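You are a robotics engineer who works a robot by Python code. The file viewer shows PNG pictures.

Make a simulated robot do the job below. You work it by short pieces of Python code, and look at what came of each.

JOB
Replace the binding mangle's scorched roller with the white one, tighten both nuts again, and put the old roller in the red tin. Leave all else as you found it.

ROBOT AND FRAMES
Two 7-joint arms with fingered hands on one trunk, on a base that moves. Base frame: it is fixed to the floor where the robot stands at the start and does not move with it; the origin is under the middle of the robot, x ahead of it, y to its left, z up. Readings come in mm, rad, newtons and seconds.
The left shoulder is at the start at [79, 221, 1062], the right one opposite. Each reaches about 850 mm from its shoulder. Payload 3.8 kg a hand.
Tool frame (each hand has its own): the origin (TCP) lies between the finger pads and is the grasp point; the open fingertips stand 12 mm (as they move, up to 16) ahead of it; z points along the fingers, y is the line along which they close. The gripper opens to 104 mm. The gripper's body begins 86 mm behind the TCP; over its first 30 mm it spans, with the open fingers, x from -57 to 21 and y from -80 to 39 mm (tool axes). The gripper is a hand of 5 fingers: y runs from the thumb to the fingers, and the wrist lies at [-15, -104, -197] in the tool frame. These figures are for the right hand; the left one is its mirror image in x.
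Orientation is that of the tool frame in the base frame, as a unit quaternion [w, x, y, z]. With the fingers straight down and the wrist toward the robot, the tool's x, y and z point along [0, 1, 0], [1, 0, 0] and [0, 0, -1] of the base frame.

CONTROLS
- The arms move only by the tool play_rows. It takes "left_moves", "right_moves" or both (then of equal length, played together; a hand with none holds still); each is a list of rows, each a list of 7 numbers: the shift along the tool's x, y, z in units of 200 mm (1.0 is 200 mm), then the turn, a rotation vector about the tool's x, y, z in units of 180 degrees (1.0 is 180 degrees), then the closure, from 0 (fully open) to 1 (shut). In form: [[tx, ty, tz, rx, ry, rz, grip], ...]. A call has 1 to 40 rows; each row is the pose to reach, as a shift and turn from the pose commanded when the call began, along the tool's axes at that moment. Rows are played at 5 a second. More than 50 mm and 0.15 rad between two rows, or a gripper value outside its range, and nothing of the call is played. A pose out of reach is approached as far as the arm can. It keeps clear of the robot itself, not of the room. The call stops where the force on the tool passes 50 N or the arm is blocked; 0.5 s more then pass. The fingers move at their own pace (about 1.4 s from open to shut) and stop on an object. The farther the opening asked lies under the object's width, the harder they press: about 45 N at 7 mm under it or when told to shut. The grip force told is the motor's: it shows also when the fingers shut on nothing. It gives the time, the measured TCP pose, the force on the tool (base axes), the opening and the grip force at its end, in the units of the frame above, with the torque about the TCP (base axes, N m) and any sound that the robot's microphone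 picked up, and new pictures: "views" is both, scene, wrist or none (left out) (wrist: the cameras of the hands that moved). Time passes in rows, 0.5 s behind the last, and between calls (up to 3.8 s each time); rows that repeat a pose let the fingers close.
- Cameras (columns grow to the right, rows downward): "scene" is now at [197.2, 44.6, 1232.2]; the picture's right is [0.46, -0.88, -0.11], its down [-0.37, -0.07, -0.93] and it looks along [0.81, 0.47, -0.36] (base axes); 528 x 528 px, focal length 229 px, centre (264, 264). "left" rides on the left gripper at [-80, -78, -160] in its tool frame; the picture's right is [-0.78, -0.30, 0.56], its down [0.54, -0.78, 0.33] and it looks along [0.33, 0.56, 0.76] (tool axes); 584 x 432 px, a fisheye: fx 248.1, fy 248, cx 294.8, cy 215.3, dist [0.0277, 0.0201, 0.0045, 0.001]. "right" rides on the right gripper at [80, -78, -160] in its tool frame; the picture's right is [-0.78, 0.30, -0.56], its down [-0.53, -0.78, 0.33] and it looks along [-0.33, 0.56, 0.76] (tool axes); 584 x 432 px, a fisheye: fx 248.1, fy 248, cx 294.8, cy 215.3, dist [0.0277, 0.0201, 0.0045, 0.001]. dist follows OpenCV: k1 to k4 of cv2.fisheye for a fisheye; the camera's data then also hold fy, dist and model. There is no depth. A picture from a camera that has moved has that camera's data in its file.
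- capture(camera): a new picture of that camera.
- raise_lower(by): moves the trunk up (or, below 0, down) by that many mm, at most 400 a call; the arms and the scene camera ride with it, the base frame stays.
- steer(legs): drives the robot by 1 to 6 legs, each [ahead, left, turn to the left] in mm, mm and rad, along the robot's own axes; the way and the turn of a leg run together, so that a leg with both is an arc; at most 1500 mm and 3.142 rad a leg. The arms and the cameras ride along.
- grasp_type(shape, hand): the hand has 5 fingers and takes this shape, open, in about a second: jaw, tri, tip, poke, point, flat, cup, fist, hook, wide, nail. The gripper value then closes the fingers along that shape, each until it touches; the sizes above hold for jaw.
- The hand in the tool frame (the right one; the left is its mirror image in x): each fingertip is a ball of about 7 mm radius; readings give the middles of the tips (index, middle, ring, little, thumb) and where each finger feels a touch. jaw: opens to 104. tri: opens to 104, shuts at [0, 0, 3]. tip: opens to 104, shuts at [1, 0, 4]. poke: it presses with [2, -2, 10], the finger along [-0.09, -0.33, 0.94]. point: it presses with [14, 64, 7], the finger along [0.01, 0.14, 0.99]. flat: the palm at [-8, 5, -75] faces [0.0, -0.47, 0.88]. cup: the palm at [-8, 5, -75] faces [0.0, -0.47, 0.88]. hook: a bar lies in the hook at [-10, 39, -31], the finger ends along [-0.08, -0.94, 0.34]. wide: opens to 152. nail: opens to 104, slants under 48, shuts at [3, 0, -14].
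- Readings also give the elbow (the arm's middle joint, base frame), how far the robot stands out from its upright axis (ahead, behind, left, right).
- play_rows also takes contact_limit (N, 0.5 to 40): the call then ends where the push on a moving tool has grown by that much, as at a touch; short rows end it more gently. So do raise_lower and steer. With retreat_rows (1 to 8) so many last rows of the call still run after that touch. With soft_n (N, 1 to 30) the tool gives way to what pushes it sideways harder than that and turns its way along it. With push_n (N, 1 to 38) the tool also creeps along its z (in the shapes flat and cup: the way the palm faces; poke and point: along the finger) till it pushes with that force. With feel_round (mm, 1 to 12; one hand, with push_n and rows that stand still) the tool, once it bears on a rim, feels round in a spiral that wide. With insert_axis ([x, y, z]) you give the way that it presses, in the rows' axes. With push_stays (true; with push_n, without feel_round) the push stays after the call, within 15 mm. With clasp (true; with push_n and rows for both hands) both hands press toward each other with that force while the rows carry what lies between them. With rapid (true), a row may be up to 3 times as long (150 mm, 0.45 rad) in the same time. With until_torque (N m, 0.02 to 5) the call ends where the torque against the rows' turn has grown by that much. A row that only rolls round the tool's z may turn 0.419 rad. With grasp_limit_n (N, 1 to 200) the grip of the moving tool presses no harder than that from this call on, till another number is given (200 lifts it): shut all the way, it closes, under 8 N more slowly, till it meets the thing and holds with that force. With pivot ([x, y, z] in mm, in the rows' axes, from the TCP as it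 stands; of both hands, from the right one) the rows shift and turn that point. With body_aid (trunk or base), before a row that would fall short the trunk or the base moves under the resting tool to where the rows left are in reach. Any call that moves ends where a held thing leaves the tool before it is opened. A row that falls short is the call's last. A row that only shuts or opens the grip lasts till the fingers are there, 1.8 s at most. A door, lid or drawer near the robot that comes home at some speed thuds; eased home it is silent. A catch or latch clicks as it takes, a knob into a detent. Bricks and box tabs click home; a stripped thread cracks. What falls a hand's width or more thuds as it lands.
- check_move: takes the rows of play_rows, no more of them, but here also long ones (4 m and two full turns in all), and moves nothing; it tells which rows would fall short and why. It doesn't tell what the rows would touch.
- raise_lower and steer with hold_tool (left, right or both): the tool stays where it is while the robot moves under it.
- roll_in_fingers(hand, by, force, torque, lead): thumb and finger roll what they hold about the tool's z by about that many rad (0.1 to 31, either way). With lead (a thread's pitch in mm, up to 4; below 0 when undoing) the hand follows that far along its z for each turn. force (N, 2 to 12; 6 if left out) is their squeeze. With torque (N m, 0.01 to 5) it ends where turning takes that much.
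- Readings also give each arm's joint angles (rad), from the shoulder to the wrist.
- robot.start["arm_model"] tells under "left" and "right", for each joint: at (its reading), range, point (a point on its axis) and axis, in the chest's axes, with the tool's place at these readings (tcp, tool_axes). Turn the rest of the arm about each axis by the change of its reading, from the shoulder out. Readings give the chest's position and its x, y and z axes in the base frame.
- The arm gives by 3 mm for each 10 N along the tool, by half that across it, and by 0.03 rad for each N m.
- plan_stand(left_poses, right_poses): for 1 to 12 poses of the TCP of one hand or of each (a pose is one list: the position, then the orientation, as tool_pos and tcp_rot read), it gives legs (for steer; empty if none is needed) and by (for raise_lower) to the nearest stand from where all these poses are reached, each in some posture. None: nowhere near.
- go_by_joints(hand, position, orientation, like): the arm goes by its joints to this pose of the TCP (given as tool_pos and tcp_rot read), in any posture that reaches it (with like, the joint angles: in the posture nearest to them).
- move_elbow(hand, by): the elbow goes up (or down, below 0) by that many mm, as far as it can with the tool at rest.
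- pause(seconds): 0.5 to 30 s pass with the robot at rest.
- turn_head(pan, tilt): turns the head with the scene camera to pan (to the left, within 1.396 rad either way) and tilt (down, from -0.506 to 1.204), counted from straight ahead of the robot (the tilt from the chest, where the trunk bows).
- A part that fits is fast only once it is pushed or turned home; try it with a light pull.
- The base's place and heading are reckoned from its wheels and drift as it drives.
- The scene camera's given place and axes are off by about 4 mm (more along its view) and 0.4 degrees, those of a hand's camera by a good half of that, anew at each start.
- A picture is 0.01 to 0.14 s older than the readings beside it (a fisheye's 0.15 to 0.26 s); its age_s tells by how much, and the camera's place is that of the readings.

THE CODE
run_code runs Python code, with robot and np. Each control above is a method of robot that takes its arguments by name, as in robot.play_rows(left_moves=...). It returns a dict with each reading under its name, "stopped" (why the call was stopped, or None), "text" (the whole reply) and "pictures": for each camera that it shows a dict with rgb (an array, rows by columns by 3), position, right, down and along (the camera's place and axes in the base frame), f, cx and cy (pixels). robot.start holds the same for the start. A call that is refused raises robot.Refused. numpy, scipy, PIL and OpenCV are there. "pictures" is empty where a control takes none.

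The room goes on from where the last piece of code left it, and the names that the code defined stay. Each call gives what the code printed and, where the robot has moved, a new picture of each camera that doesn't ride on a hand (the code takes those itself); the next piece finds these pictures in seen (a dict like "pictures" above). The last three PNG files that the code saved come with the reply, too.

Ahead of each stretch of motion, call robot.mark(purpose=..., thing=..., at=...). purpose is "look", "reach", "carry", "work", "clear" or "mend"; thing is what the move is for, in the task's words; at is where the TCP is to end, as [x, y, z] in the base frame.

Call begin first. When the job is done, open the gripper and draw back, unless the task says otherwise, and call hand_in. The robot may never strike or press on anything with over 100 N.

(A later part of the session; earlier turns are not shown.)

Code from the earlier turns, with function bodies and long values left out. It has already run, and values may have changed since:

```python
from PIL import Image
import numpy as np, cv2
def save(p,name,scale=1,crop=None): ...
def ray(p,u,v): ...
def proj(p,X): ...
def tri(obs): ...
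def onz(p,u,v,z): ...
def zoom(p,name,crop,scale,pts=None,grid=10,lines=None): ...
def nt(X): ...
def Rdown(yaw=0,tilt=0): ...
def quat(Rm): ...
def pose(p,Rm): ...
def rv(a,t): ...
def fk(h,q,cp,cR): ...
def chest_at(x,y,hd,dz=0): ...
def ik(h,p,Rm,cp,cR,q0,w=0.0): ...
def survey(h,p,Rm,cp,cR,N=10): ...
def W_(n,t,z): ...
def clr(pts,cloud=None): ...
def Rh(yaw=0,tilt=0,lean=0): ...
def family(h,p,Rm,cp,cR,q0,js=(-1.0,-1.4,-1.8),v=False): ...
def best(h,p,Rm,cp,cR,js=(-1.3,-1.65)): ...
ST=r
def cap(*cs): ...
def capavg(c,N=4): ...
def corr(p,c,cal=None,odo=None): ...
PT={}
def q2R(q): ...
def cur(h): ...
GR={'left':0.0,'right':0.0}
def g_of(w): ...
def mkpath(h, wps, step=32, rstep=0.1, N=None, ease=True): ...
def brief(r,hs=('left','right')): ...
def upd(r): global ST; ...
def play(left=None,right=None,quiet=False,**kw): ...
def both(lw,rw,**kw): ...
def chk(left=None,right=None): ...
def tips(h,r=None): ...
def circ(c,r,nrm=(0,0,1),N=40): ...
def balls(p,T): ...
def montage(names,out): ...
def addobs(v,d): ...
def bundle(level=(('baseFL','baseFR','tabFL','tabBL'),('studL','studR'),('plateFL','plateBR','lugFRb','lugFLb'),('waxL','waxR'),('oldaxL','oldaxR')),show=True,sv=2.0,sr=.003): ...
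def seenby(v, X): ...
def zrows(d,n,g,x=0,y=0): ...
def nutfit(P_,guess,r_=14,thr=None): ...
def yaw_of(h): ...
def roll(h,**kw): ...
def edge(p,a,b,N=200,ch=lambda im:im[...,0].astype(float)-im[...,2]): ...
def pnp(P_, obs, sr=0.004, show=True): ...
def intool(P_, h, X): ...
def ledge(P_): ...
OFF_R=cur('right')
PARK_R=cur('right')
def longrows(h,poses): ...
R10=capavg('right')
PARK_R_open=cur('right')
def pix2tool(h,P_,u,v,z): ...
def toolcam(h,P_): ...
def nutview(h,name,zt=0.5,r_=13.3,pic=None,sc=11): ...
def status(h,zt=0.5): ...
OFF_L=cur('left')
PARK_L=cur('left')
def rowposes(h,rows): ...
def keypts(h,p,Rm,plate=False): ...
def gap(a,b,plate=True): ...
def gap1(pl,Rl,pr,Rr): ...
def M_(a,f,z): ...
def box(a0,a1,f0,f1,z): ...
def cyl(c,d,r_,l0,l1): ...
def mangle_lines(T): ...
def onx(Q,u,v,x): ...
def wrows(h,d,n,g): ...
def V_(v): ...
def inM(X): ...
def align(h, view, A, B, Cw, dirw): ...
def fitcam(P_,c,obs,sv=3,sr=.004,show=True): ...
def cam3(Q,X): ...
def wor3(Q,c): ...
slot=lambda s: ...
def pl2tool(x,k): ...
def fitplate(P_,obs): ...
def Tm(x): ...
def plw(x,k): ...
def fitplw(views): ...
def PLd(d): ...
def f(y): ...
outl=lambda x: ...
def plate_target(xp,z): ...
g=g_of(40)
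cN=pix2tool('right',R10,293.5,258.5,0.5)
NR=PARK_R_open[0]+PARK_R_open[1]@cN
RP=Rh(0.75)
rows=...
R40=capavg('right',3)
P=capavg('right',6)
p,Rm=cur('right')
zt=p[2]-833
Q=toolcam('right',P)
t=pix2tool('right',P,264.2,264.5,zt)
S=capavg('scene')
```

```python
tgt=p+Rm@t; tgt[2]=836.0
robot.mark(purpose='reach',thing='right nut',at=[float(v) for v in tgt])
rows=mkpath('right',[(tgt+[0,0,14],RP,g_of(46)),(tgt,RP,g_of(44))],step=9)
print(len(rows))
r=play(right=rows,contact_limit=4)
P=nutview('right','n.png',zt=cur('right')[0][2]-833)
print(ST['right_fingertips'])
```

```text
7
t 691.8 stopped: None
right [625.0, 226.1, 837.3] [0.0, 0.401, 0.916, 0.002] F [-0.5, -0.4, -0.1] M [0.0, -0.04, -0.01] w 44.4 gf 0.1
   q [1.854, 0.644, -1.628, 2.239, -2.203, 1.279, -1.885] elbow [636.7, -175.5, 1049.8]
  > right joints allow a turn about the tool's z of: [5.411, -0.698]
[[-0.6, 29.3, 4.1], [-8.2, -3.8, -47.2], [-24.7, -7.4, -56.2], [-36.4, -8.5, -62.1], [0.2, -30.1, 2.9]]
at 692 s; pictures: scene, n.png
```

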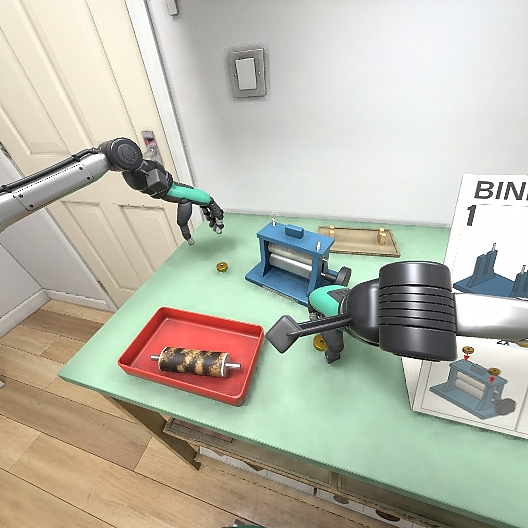

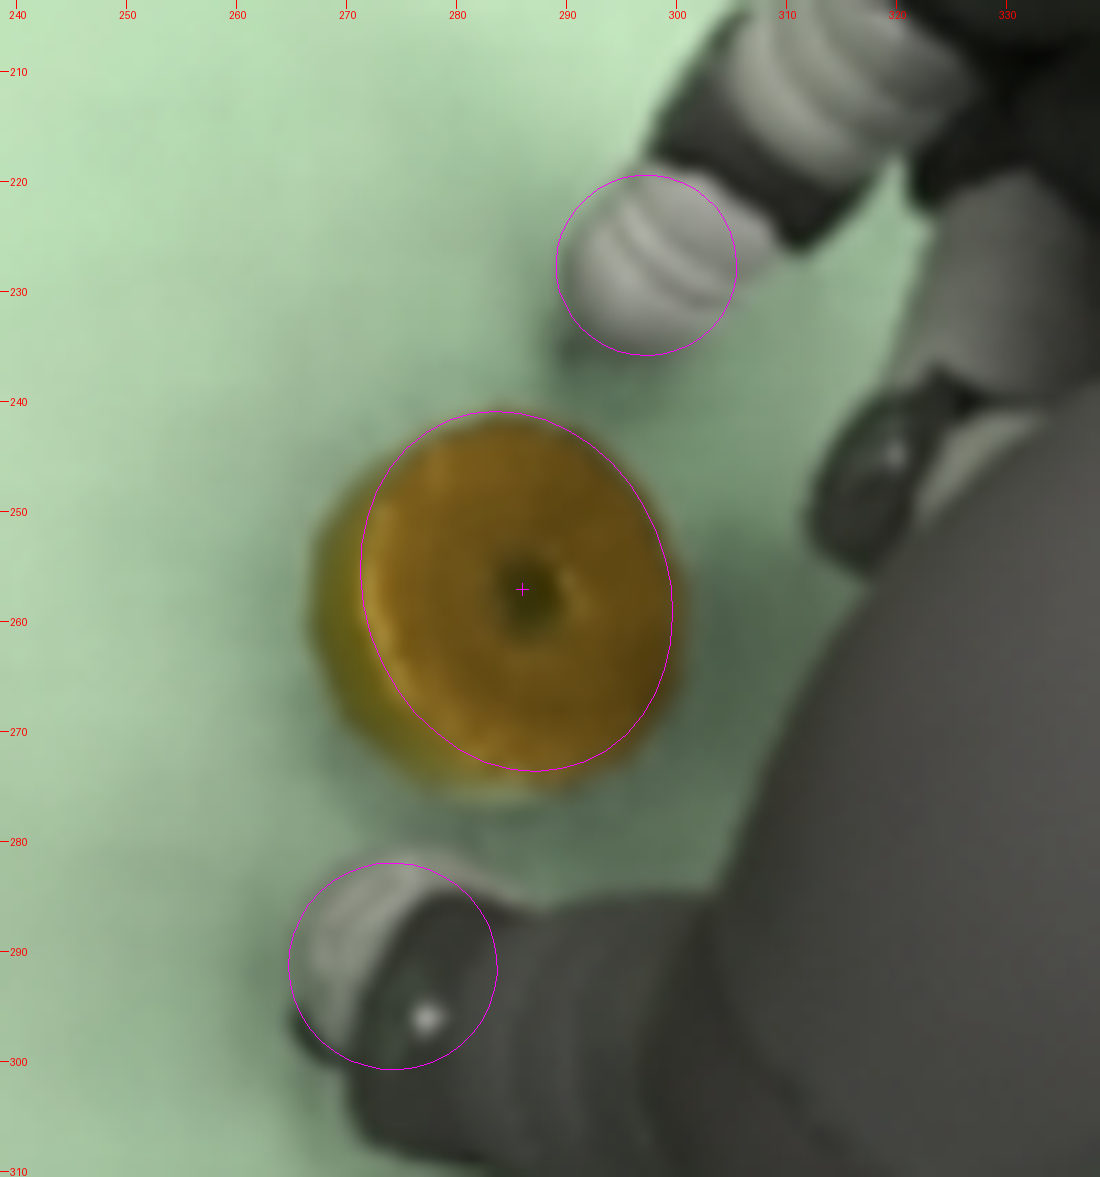

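```python
print(pix2tool('right',P,286.6,257.8,3.8))
p,Rm=cur('right')
robot.mark(purpose='reach',thing='right nut',at=[float(p[0]),float(p[1]),833.5])
r=play(right=zrows(3.2,3,GR['right'],x=-0.5,y=-0.2),contact_limit=2.5)
print(r['text'])
```

```text
[-0.5 -0.5  3.8]
t 692.8 stopped: None
right [625.4, 224.3, 833.6] [0.0, 0.402, 0.916, 0.002] F [0.4, 0.0, 0.3] M [-0.02, -0.01, 0.0] w 44.6 gf 0.0
   q [1.848, 0.649, -1.634, 2.241, -2.211, 1.276, -1.883] elbow [638.3, -177.1, 1048.1]
  > right joints allow a turn about the tool's z of: [5.411, -0.698]
time: 692.8
left_tool_pos: [715.1, 561.8, 900.9]
left_tcp_rot: [-0.001, 0.806, 0.592, 0.0]
left_wrist_force: [0.5, -0.6, 0.1]
left_moment: [0.02, 0.0, -0.02]
left_gripper_width: 55.7
left_gripper_force: 0.3
left_shape: jaw
left_fingertips: [[-5.7, 35.0, 3.7], [11.0, 35.1, 3.8], [28.0, 35.0, 0.9], [43.2, 38.1, -12.3], [0.1, -36.7, 2.7]]
left_joint angles: [1.815, 1.114, -1.395, 1.482, 1.705, -1.098, -0.262]
left_elbow: [297.8, 598.0, 1047.5]
right_tool_pos: [625.4, 224.3, 833.6]
right_tcp_rot: [0.0, 0.402, 0.916, 0.002]
right_wrist_force: [0.4, 0.0, 0.3]
right_moment: [-0.02, -0.01, 0.0]
right_gripper_width: 44.6
right_gripper_force: 0.0
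right_shape: tip
right_fingertips: [[-0.6, 29.3, 4.1], [-8.2, -3.8, -47.2], [-24.7, -7.4, -56.2], [-36.4, -8.5, -62.1], [0.2, -30.1, 2.9]]
right_joint angles: [1.848, 0.649, -1.634, 2.241, -2.211, 1.276, -1.883]
right_elbow: [638.3, -177.1, 1048.1]
right joints allow a turn about the tool's z of: [5.411, -0.698]
trunk travel left (down, up): [-137.0, 319.0]
robot x, y, heading: [200.1, 76.1, 0.299]
stands out: [704.0, 376.0, 535.0, 424.0]
chest position: [248.9, 93.9, 1057.1]
chest axes: [[0.9217, 0.2851, -0.2632], [-0.2955, 0.9553, -0.0001], [0.2514, 0.0779, 0.9647]]
head pan, tilt: [0.271, 0.421]
at 693 s; pictures: scene
```

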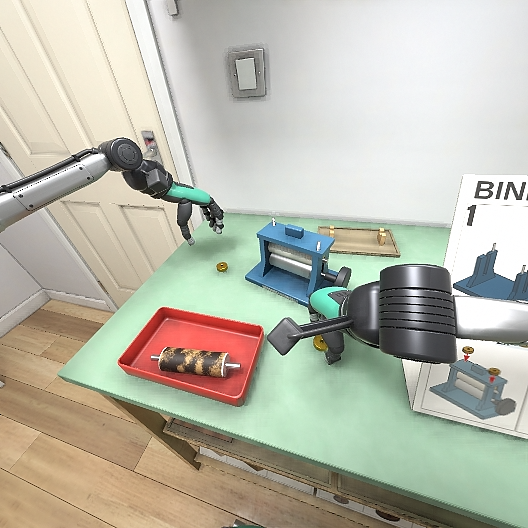

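```python
r=play(right=[[0,0,0.8/200,0,0,0,GR['right']],[0,0,0.8/200,0,0,0,1.0],[0,0,0.8/200,0,0,0,1.0],[0,0,0.8/200,0,0,0,1.0]],grasp_limit_n=6)
print(ST['right_fingertips'],ST.get('right_touch'))
P=nutview('right','n.png',zt=0.5)
```

```text
t 694.3 stopped: None
right [626.1, 224.2, 832.5] [-0.002, 0.401, 0.916, 0.001] F [-0.1, 0.4, 2.4] M [0.03, -0.03, 0.02] w 21.6 gf 6.2
   q [1.847, 0.651, -1.634, 2.239, -2.208, 1.272, -1.888] elbow [635.3, -180.7, 1046.8]
  > left_mean force: [0.26, -0.05, 0.14]
  > right_mean force: [0.29, 0.29, 1.79]
  > right_touch: [[1.5, 15.4, 6.9], -, -, -, [0.9, -15.7, 2.2]]
  > right joints allow a turn about the tool's z of: [5.411, -0.698]
[[0.0, 17.6, 4.2], [-8.9, -3.8, -49.3], [-25.3, -7.2, -56.3], [-35.6, -8.1, -62.4], [-0.7, -19.7, 3.1]] [[1.5, 15.4, 6.9], None, None, None, [0.9, -15.7, 2.2]]
at 694 s; pictures: scene, n.png
```

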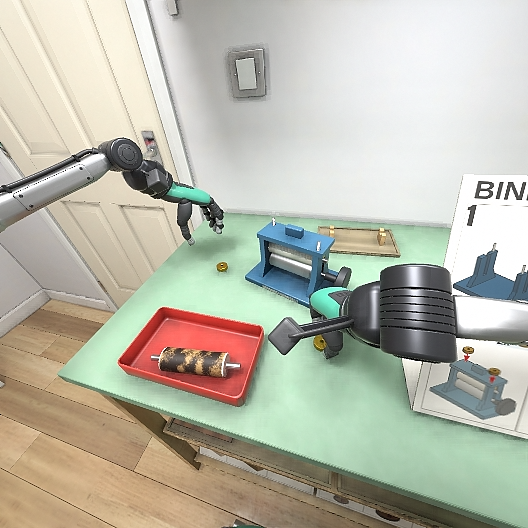

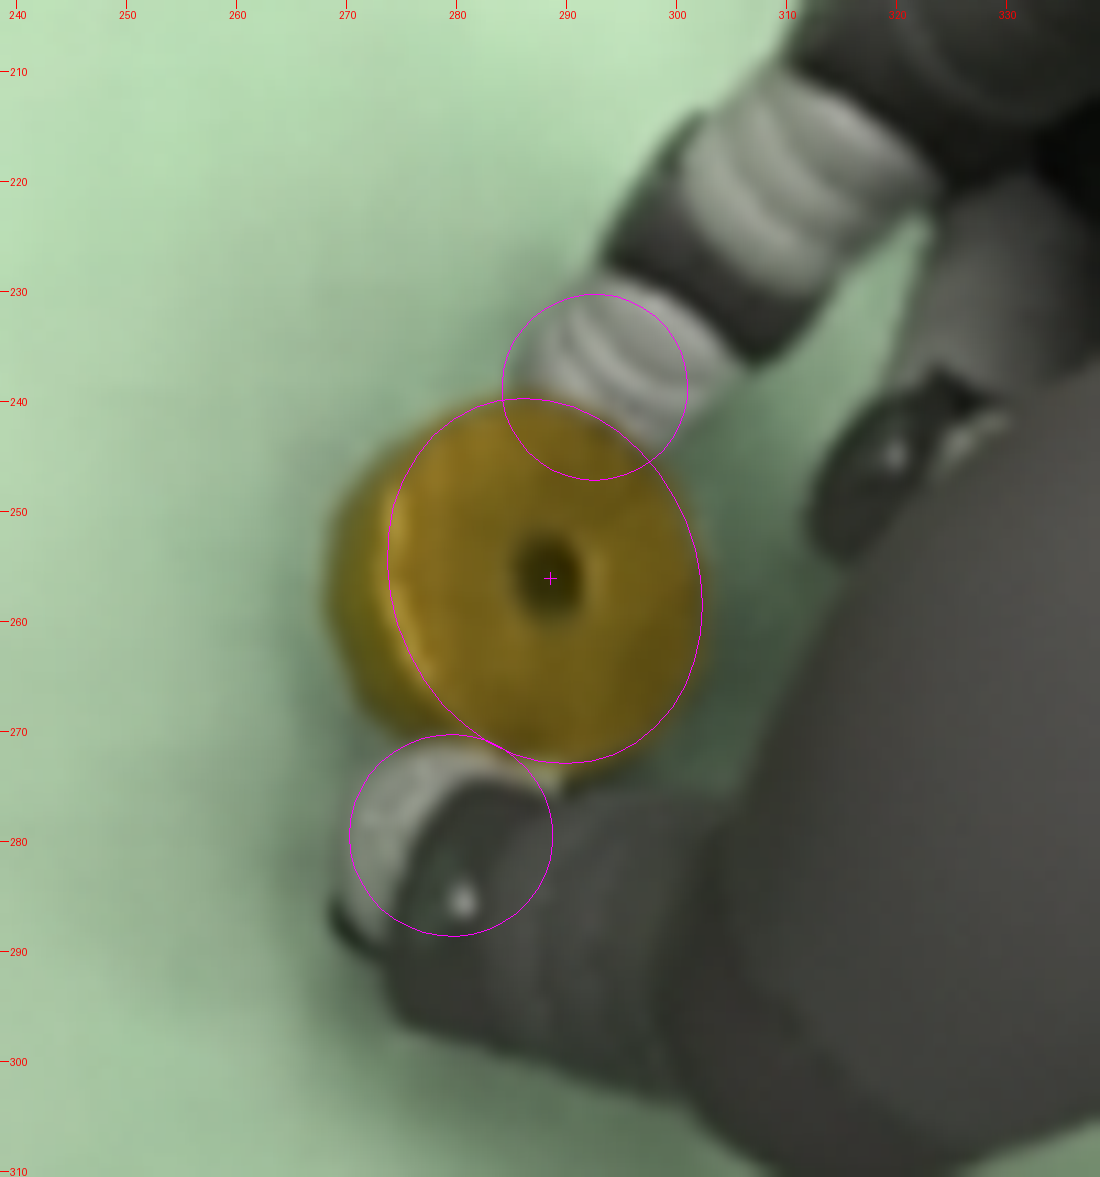

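```python
p,Rm=cur('right')
H=np.array([730.5,283.3,991.0])
robot.mark(purpose='carry',thing='right nut',at=[730.5,283.3,964.0])
rows=mkpath('right',[(p+[0,0,25],RP,1.0),([640,238,940],RP,1.0),([680,260,992],RP,1.0),(H,RP,1.0)],step=24)
print(len(rows));print(chk(right=rows) if False else '')
r=play(right=rows+[rows[-1]])
print(ST['right_fingertips'],ST.get('right_touch'))
R41=capavg('right',6);S41=capavg('scene',6)
Q=toolcam('right',R41);p,Rm=cur('right');zs=p[2]-952.8
zoom(Q,'n.png',(235,205,335,305),11,lines=[circ(np.array([0,0,0.5]),13.3),circ(np.array([0,0,zs]),3),circ(np.array([0,0,zs+16]),3)],pts=[[0,0,0.5],[0,0,zs]])
u,v=proj(corr(S41,'scene'),p).round().astype(int)
zoom(S41,'b.png',(u-30,v-25,u+30,v+35),16)
```

```text
14

t 697.5 stopped: None
right [730.6, 282.5, 990.0] [0.0, 0.396, 0.918, -0.003] F [0.0, -0.5, -0.8] M [0.0, 0.01, -0.02] w 21.2 gf 3.1
   q [2.042, 0.431, -1.417, 1.665, -1.819, 1.344, -2.323] elbow [634.8, -117.1, 1110.9]
  > right_touch: [[1.8, 12.6, 3.7], -, -, -, [2.2, -14.1, 3.1]]
  > right joints allow a turn about the tool's z of: [1.92, -0.524]
[[0.0, 17.6, 4.2], [-7.5, -3.6, -54.1], [-24.9, -6.2, -60.2], [-36.0, -7.0, -67.2], [-0.7, -19.7, 3.1]] [[1.8, 12.6, 3.7], None, None, None, [2.2, -14.1, 3.1]]
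at 697 s; pictures: scene, n.png, b.png
```

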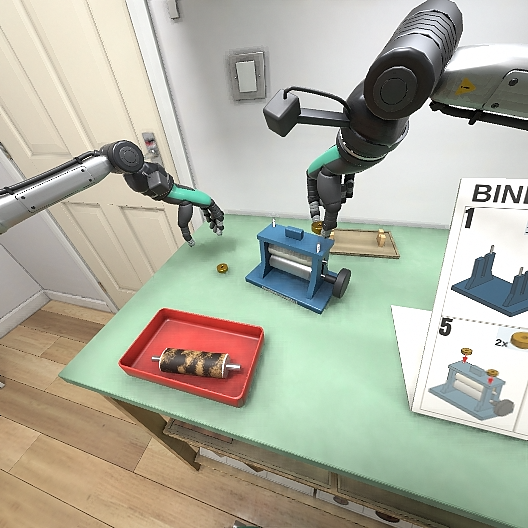

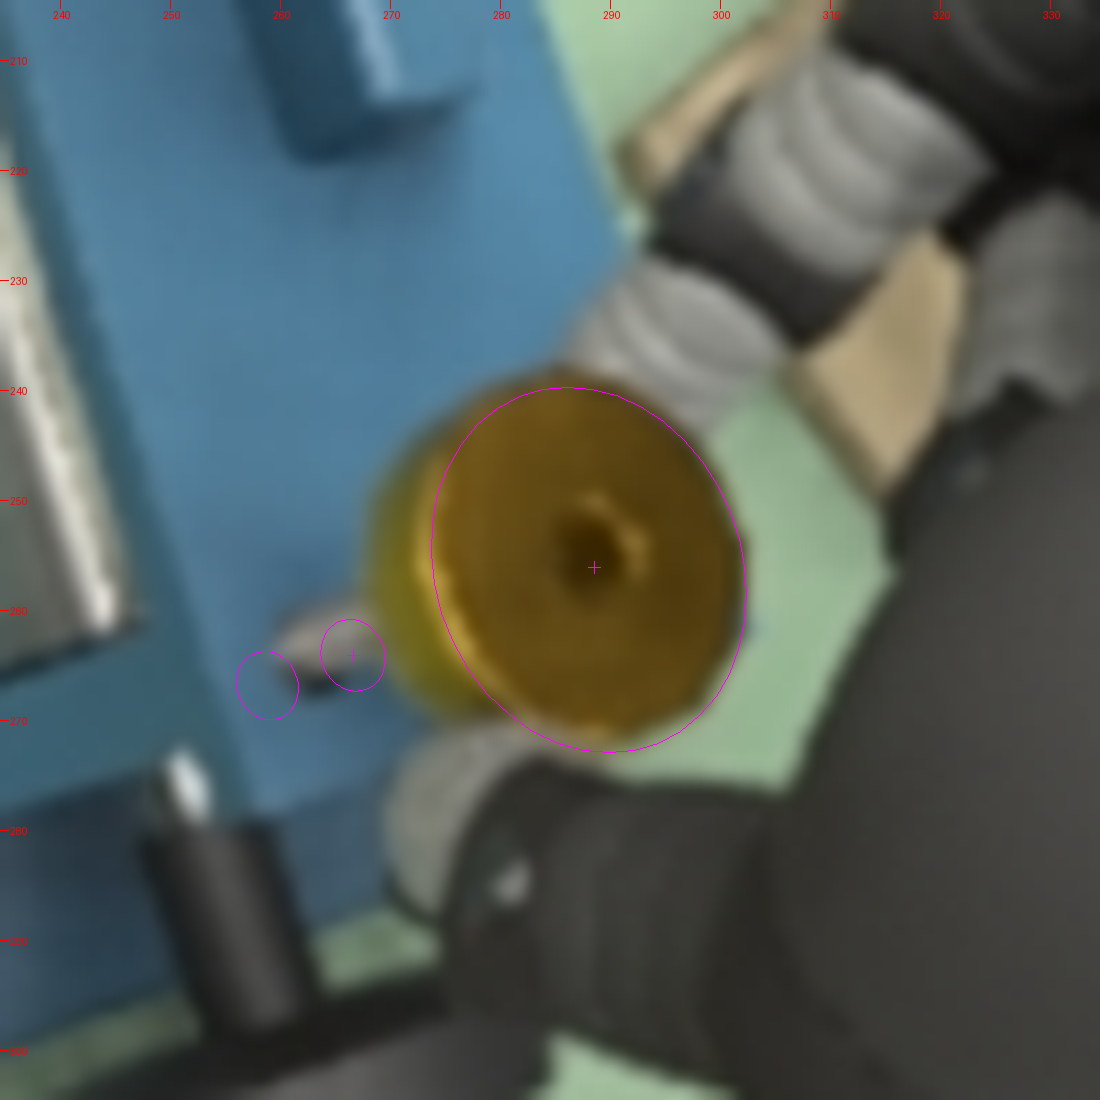

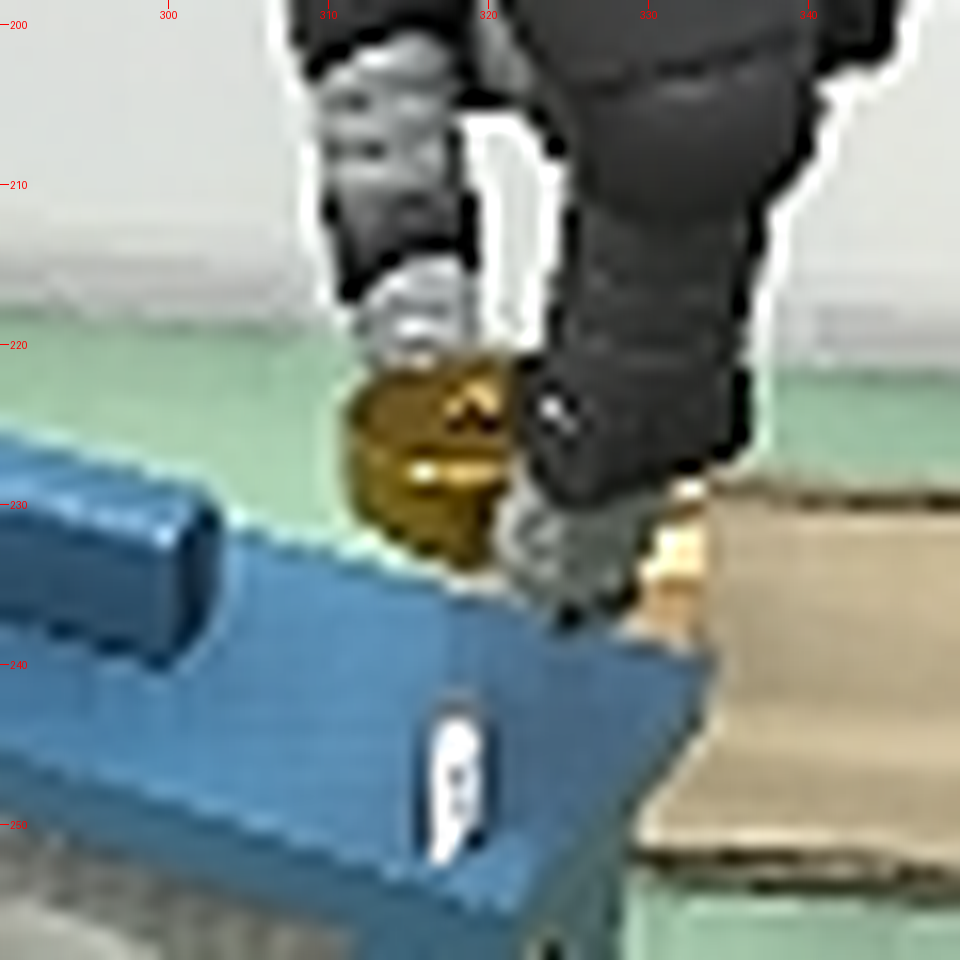

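```python
print({k:np.round(v,1).tolist() for k,v in PT.items()})
for z in (936,938,940): print(z,pix2tool('right',R41,262.8,264.2,p[2]-z))
C=corr(R41,'right')
zoom(C,'w.png',(180,110,340,310),6,pts=list(PT.values()))
zoom(C,'w2.png',(245,230,310,285),16)
```

```text
{'studL': [774.2, 402.1, 950.9], 'studR': [730.8, 284.0, 950.8], 'baseFL': [698.1, 440.2, 820.6], 'baseFR': [689.3, 251.9, 820.2], 'plateFL': [726.9, 415.7, 937.2], 'plateBR': [776.8, 270.5, 937.1], 'lugFRb': [746.4, 326.5, 937.6], 'lugFLb': [747.4, 360.1, 937.6], 'lugFLt': [748.5, 360.0, 953.6], 'lugFRt': [746.7, 325.9, 954.5], 'boardFR': [938.8, 154.8, 821.1], 'boardBL': [996.9, 379.2, 826.3], 'waxL': [944.4, 337.7, 853.8], 'waxR': [987.0, 195.8, 853.8], 'oldaxR': [748.5, 269.7, 901.7], 'oldaxL': [756.5, 416.0, 901.7], 'tabFL': [354.8, 584.6, 820.2], 'tabBL': [930.6, 757.5, 820.1], 'fRBo': [777.4, 275.7, 925.8], 'fRBi': [778.2, 287.1, 925.8], 'fRFo': [719.9, 278.6, 926.1], 'fRFi': [720.5, 289.5, 925.7], 'bFRt': [688.7, 251.5, 831.1], 'bBRt': [806.4, 246.2, 831.1], 'bFLt': [698.1, 438.8, 831.2], 'fLFo': [726.2, 409.7, 925.8], 'fLFi': [725.7, 398.4, 925.6], 'tipR': [753.9, 266.6, 984.9], 'tipL': [750.6, 412.1, 979.4], 'fLBo': [783.8, 407.0, 925.8], 'bBLt': [815.5, 433.4, 831.1]}
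936 [-3.1  4.7 54. ]
938 [-2.3  3.9 52. ]
940 [-1.5  3.1 50. ]
at 697 s; pictures: w.png, w2.png
```

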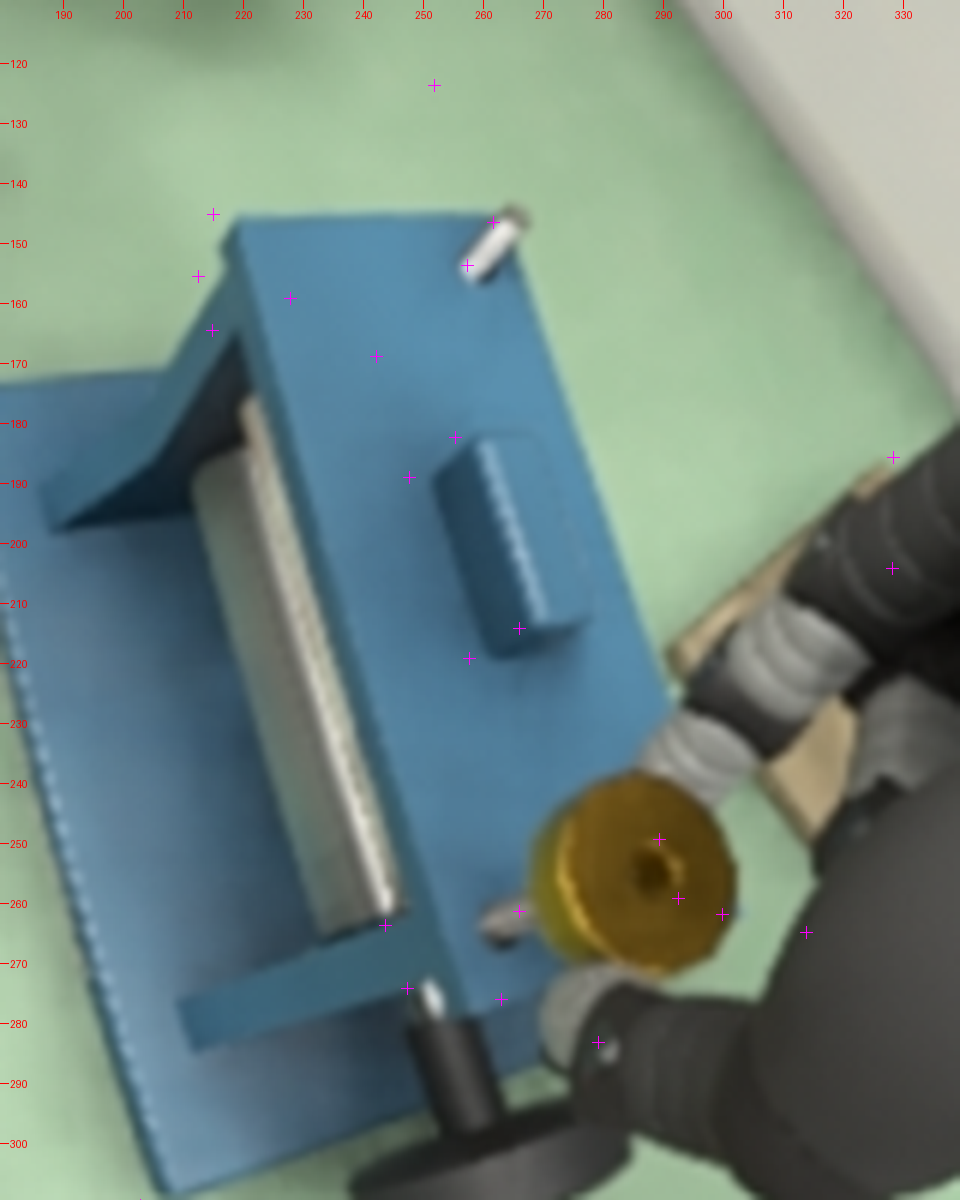

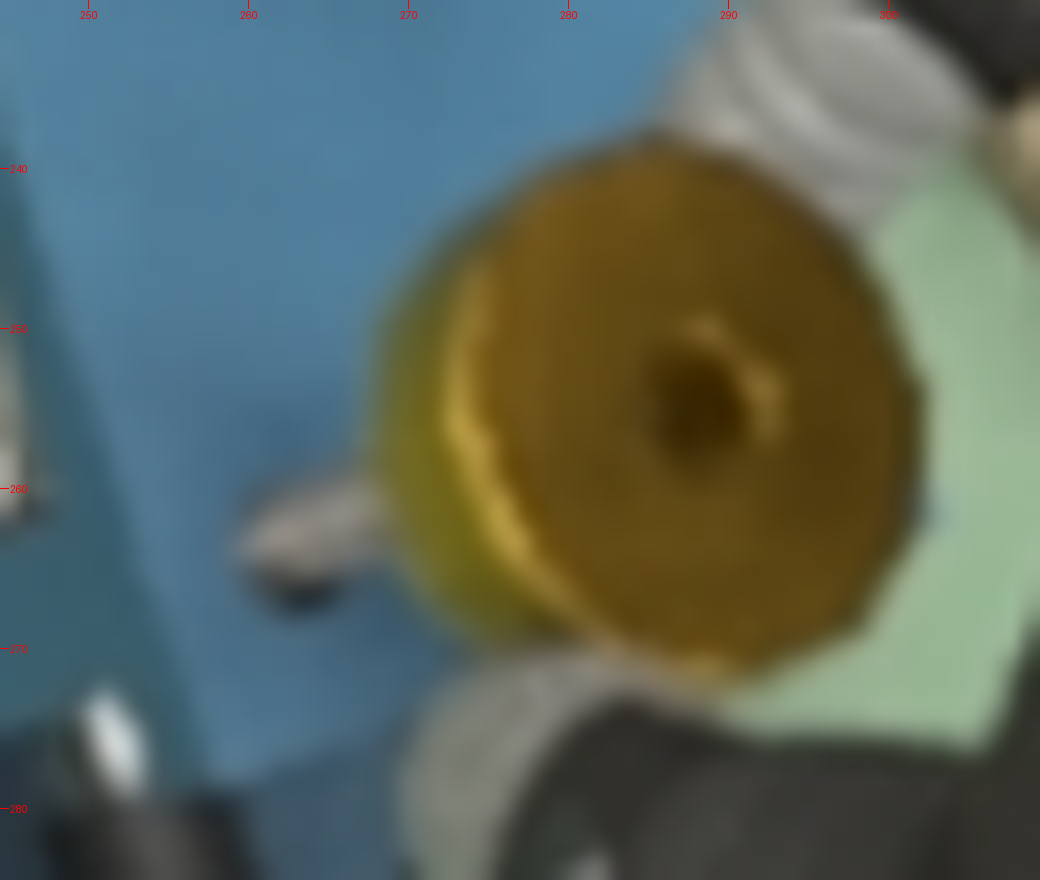

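```python
PT['studRb']=PT['studR']-[0,0,14];PT['studLb']=PT['studL']-[0,0,14]
obs={'studL':(265.3,145.5),'plateFL':(219.2,145.4),'lugFLb':(251.5,189.5),'lugFRb':(262,219),'studRb':(262.8,264.2),'studLb':(258.5,154.3),'baseFR':(206.0,308.5)}
for ob in (obs,{k:v for k,v in obs.items() if k!='baseFR'}):
    T=pnp(C,ob); print('stud in tool',intool(R41,'right',T(PT['studR'])).round(1),intool(R41,'right',T(PT['studRb'])).round(1))
print('nut',pix2tool('right',R41,288.2,254.6,0.5))
CS=corr(S41,'scene');print(CS['position'])
L=[[T(PT['studRb']),T(PT['studR'])+[0,0,45]]]
zoom(CS,'b.png',(300,212,340,258),22,lines=L,pts=[T(PT['studR']),p])
zoom(C,'w.png',(190,290,230,325),16,pts=[T(PT['baseFR']),T(PT['bFRt'])])
```

```text
shift [ 4.2 -0.8 -0.1] rot [ 0.0058 -0.0022  0.0009] res 1.44
stud in tool [-5.4  2.9 40.6] [-5.4  3.  54.6]
shift [ 3.3 -1.3  1.4] rot [-0.0003  0.0004 -0.0007] res 1.33
stud in tool [-5.   1.8 38.7] [-5.1  1.9 52.7]
nut [0.7 1.  0.5]
[ 401.3690674   168.81313719 1184.9885773 ]
at 697 s; pictures: b.png, w.png
```

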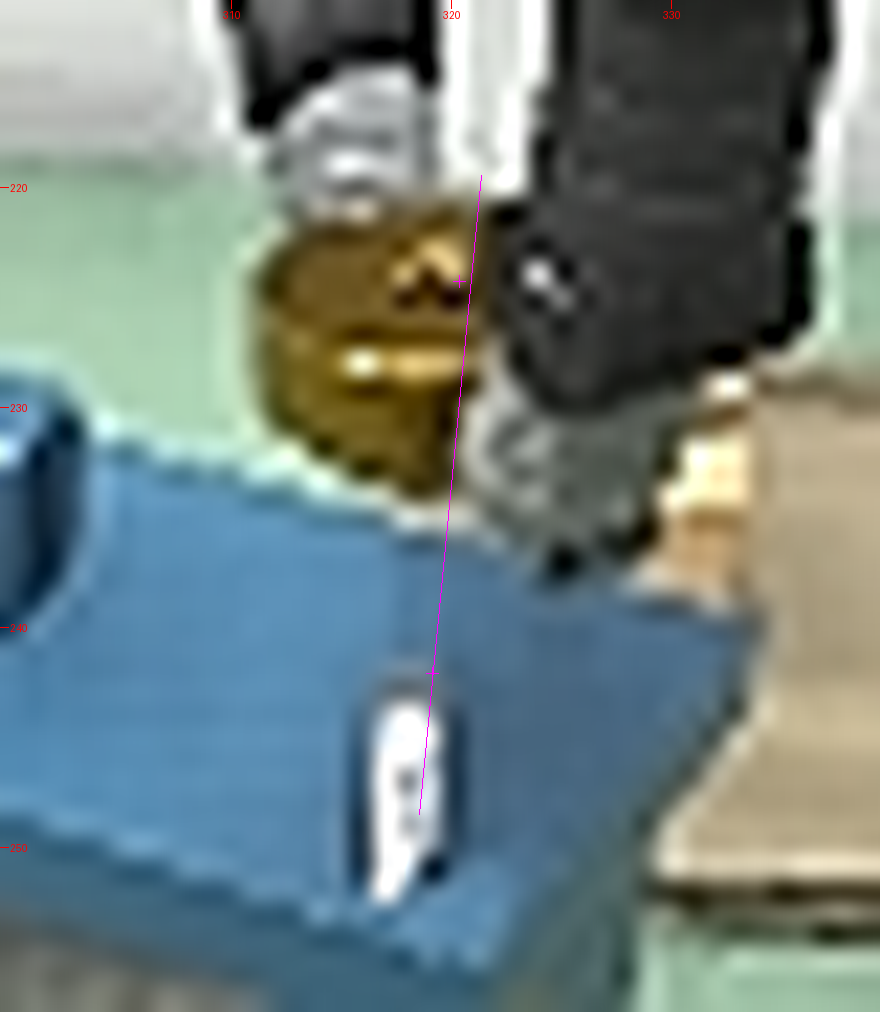

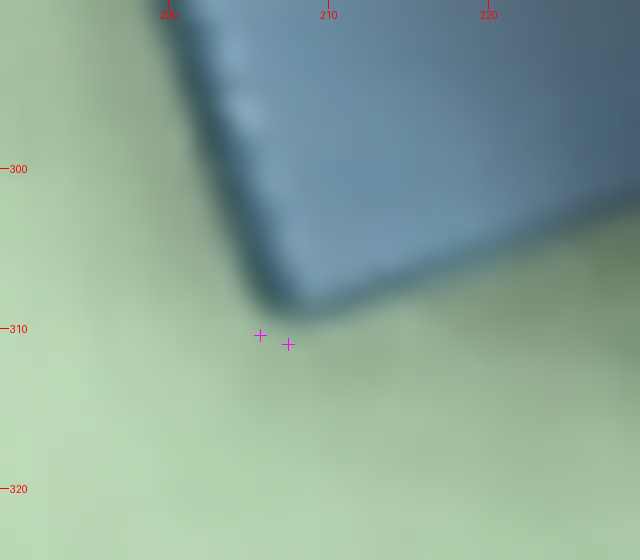

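```python
obs['baseFR']=(205.8,308.0);obs['bFRt']=(208.3,309.4)
for ob in (obs,{k:v for k,v in obs.items() if k not in('baseFR','bFRt')}):
    T=pnp(C,ob); print('stud in tool',intool(C,'right',T(PT['studR'])).round(1),intool(C,'right',T(PT['studRb'])).round(1))
    print({k:(proj(C,T(PT[k]))-np.array(v)).round(1).tolist() for k,v in ob.items()})
# scene view: lateral offset between nut hole and stud axis
a=onz(CS,318.1,242.6,951);b=onz(CS,319.0,224.2,951+37.5)
d=a-CS['position'];d[2]=0;d/=np.linalg.norm(d);lat=np.array([d[1],-d[0],0])
print(a,b,'stud-nut lateral(right)',(a-b)@lat,'along',(a-b)@d,lat, 'tool lat',Rm.T@lat)
```

```text
shift [ 4.5 -0.7 -0.6] rot [ 0.0075 -0.0032  0.0017] res 1.48
stud in tool [-3.1  5.7 40.4] [-3.1  5.9 54.4]
{'studL': [-0.2, 1.5], 'plateFL': [-0.3, 0.1], 'lugFLb': [-0.0, -0.3], 'lugFRb': [-0.6, 0.1], 'studRb': [0.2, -1.0], 'studLb': [0.9, -1.0], 'baseFR': [0.3, 0.9], 'bFRt': [-0.4, 0.1]}
shift [ 3.3 -1.3  1.4] rot [-0.0003  0.0004 -0.0007] res 1.33
stud in tool [-2.6  4.3 37.9] [-2.6  4.4 51.9]
{'studL': [-0.2, 1.3], 'plateFL': [-0.6, -0.1], 'lugFLb': [-0.1, -0.3], 'lugFRb': [-0.5, 0.4], 'studRb': [0.4, -0.3], 'studLb': [0.9, -1.0]}
[733.6 284.5 951. ] [732.5 285.6 988.5] stud-nut lateral(right) 1.400552435247543 along 0.6770914828309956 [ 0.32884589 -0.9443836   0.        ] tool lat [-0.91259233 -0.40884678  0.00442232]
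at 697 s; pictures: none, as the robot has not moved
```

```python
nb=b.copy()
zoom(CS,'b.png',(305,214,335,240),32,lines=[circ(nb,13.3),circ(nb-[0,0,11],13.3)],pts=[nb])
nt=pix2tool('right',R41,288.2,254.6,0.3)
zoom(Q,'n.png',(260,230,310,280),20,lines=[circ(nt,13.3),circ(nt+[0,0,11],13.3)],pts=[nt])
Qb=toolcam('right',P);nt0=pix2tool('right',P,288.3,255.9,0.3)
zoom(Qb,'n0.png',(260,230,310,280),20,lines=[circ(nt0,13.3),circ(nt0+[0,0,11],13.3)],pts=[nt0])
print(nt,nt0)
```

```text
[0.8 0.9 0.3] [ 0.4 -0.   0.3]
at 697 s; pictures: b.png, n.png, n0.png
```

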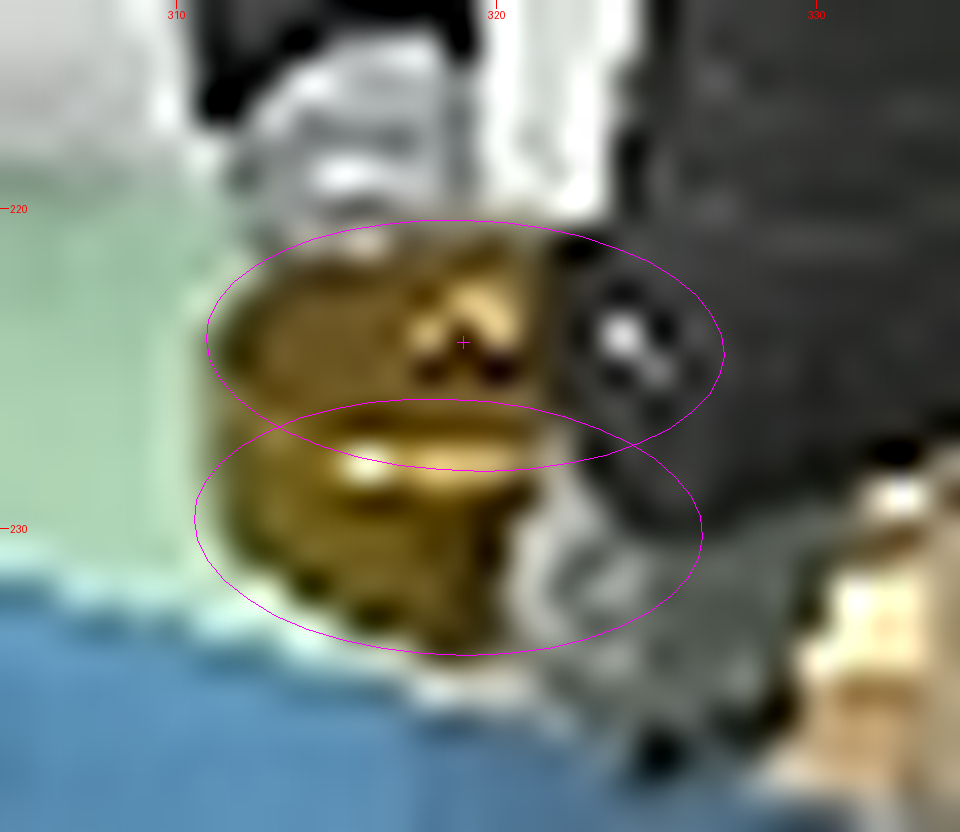

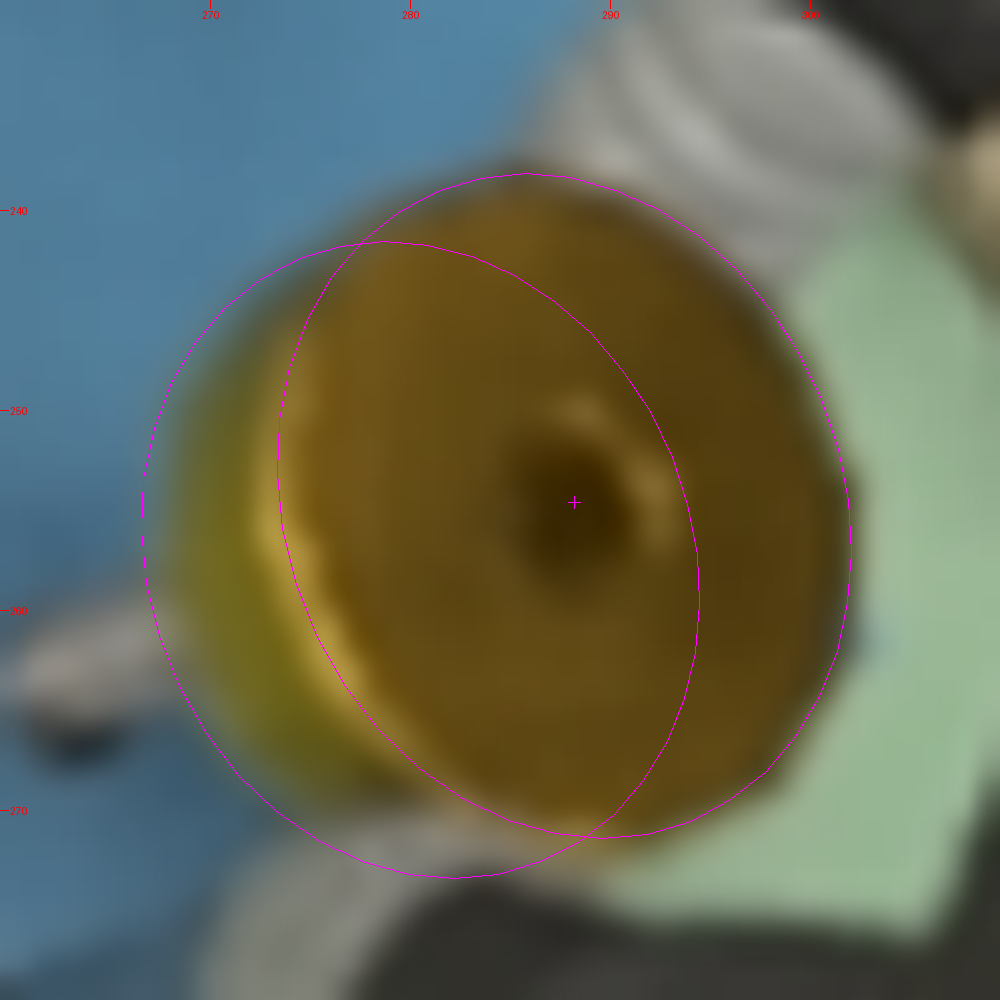

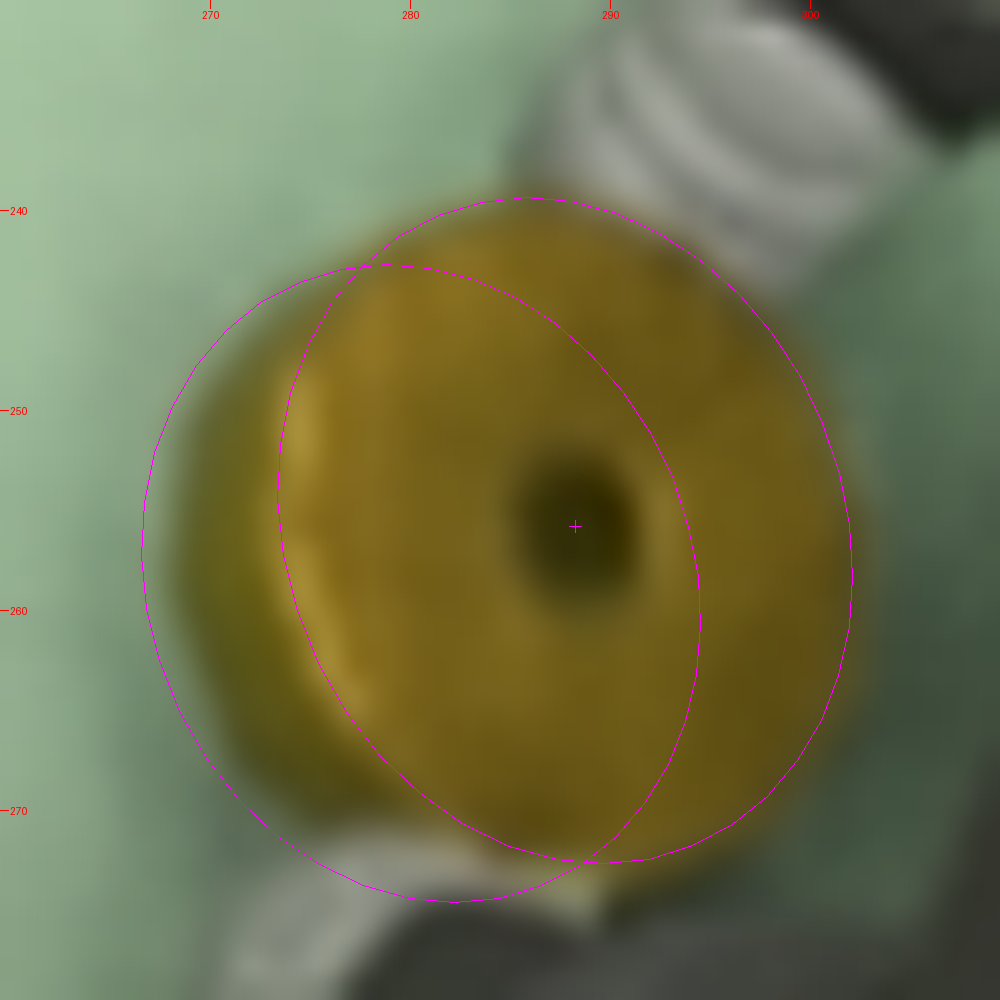

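```python
rows=[[-3.3*a/200,3.5*a/200,z/200,0,0,0,1.0] for a,z in ((0.3,4),(0.7,10),(0.95,16),(1,20),(1,21))]
r=play(right=rows,contact_limit=2)
R42=capavg('right',6);S42=capavg('scene',6);p,Rm=cur('right')
C=corr(R42,'right');CS=corr(S42,'scene')
zoom(C,'w.png',(180,100,340,320),6,pts=[T(PT[k]) for k in obs])
u,v=proj(CS,p).round().astype(int)
zoom(CS,'b.png',(u-18,v-12,u+18,v+24),28,lines=[[PT['studRb']+[3,0.3,0],PT['studR']+[3,0.3,30]]])
```

```text
t 699.0 stopped: None
right [735.3, 283.7, 971.0] [0.001, 0.397, 0.918, -0.002] F [-0.3, -0.4, -0.9] M [-0.01, -0.03, 0.01] w 21.5 gf 2.7
   q [2.011, 0.436, -1.442, 1.672, -1.854, 1.311, -2.314] elbow [636.4, -120.8, 1101.4]
  > right_touch: [[2.5, 12.8, 4.3], -, -, -, [2.4, -14.5, 3.3]]
  > right joints allow a turn about the tool's z of: [2.094, -0.524]
at 699 s; pictures: scene, w.png, b.png
```

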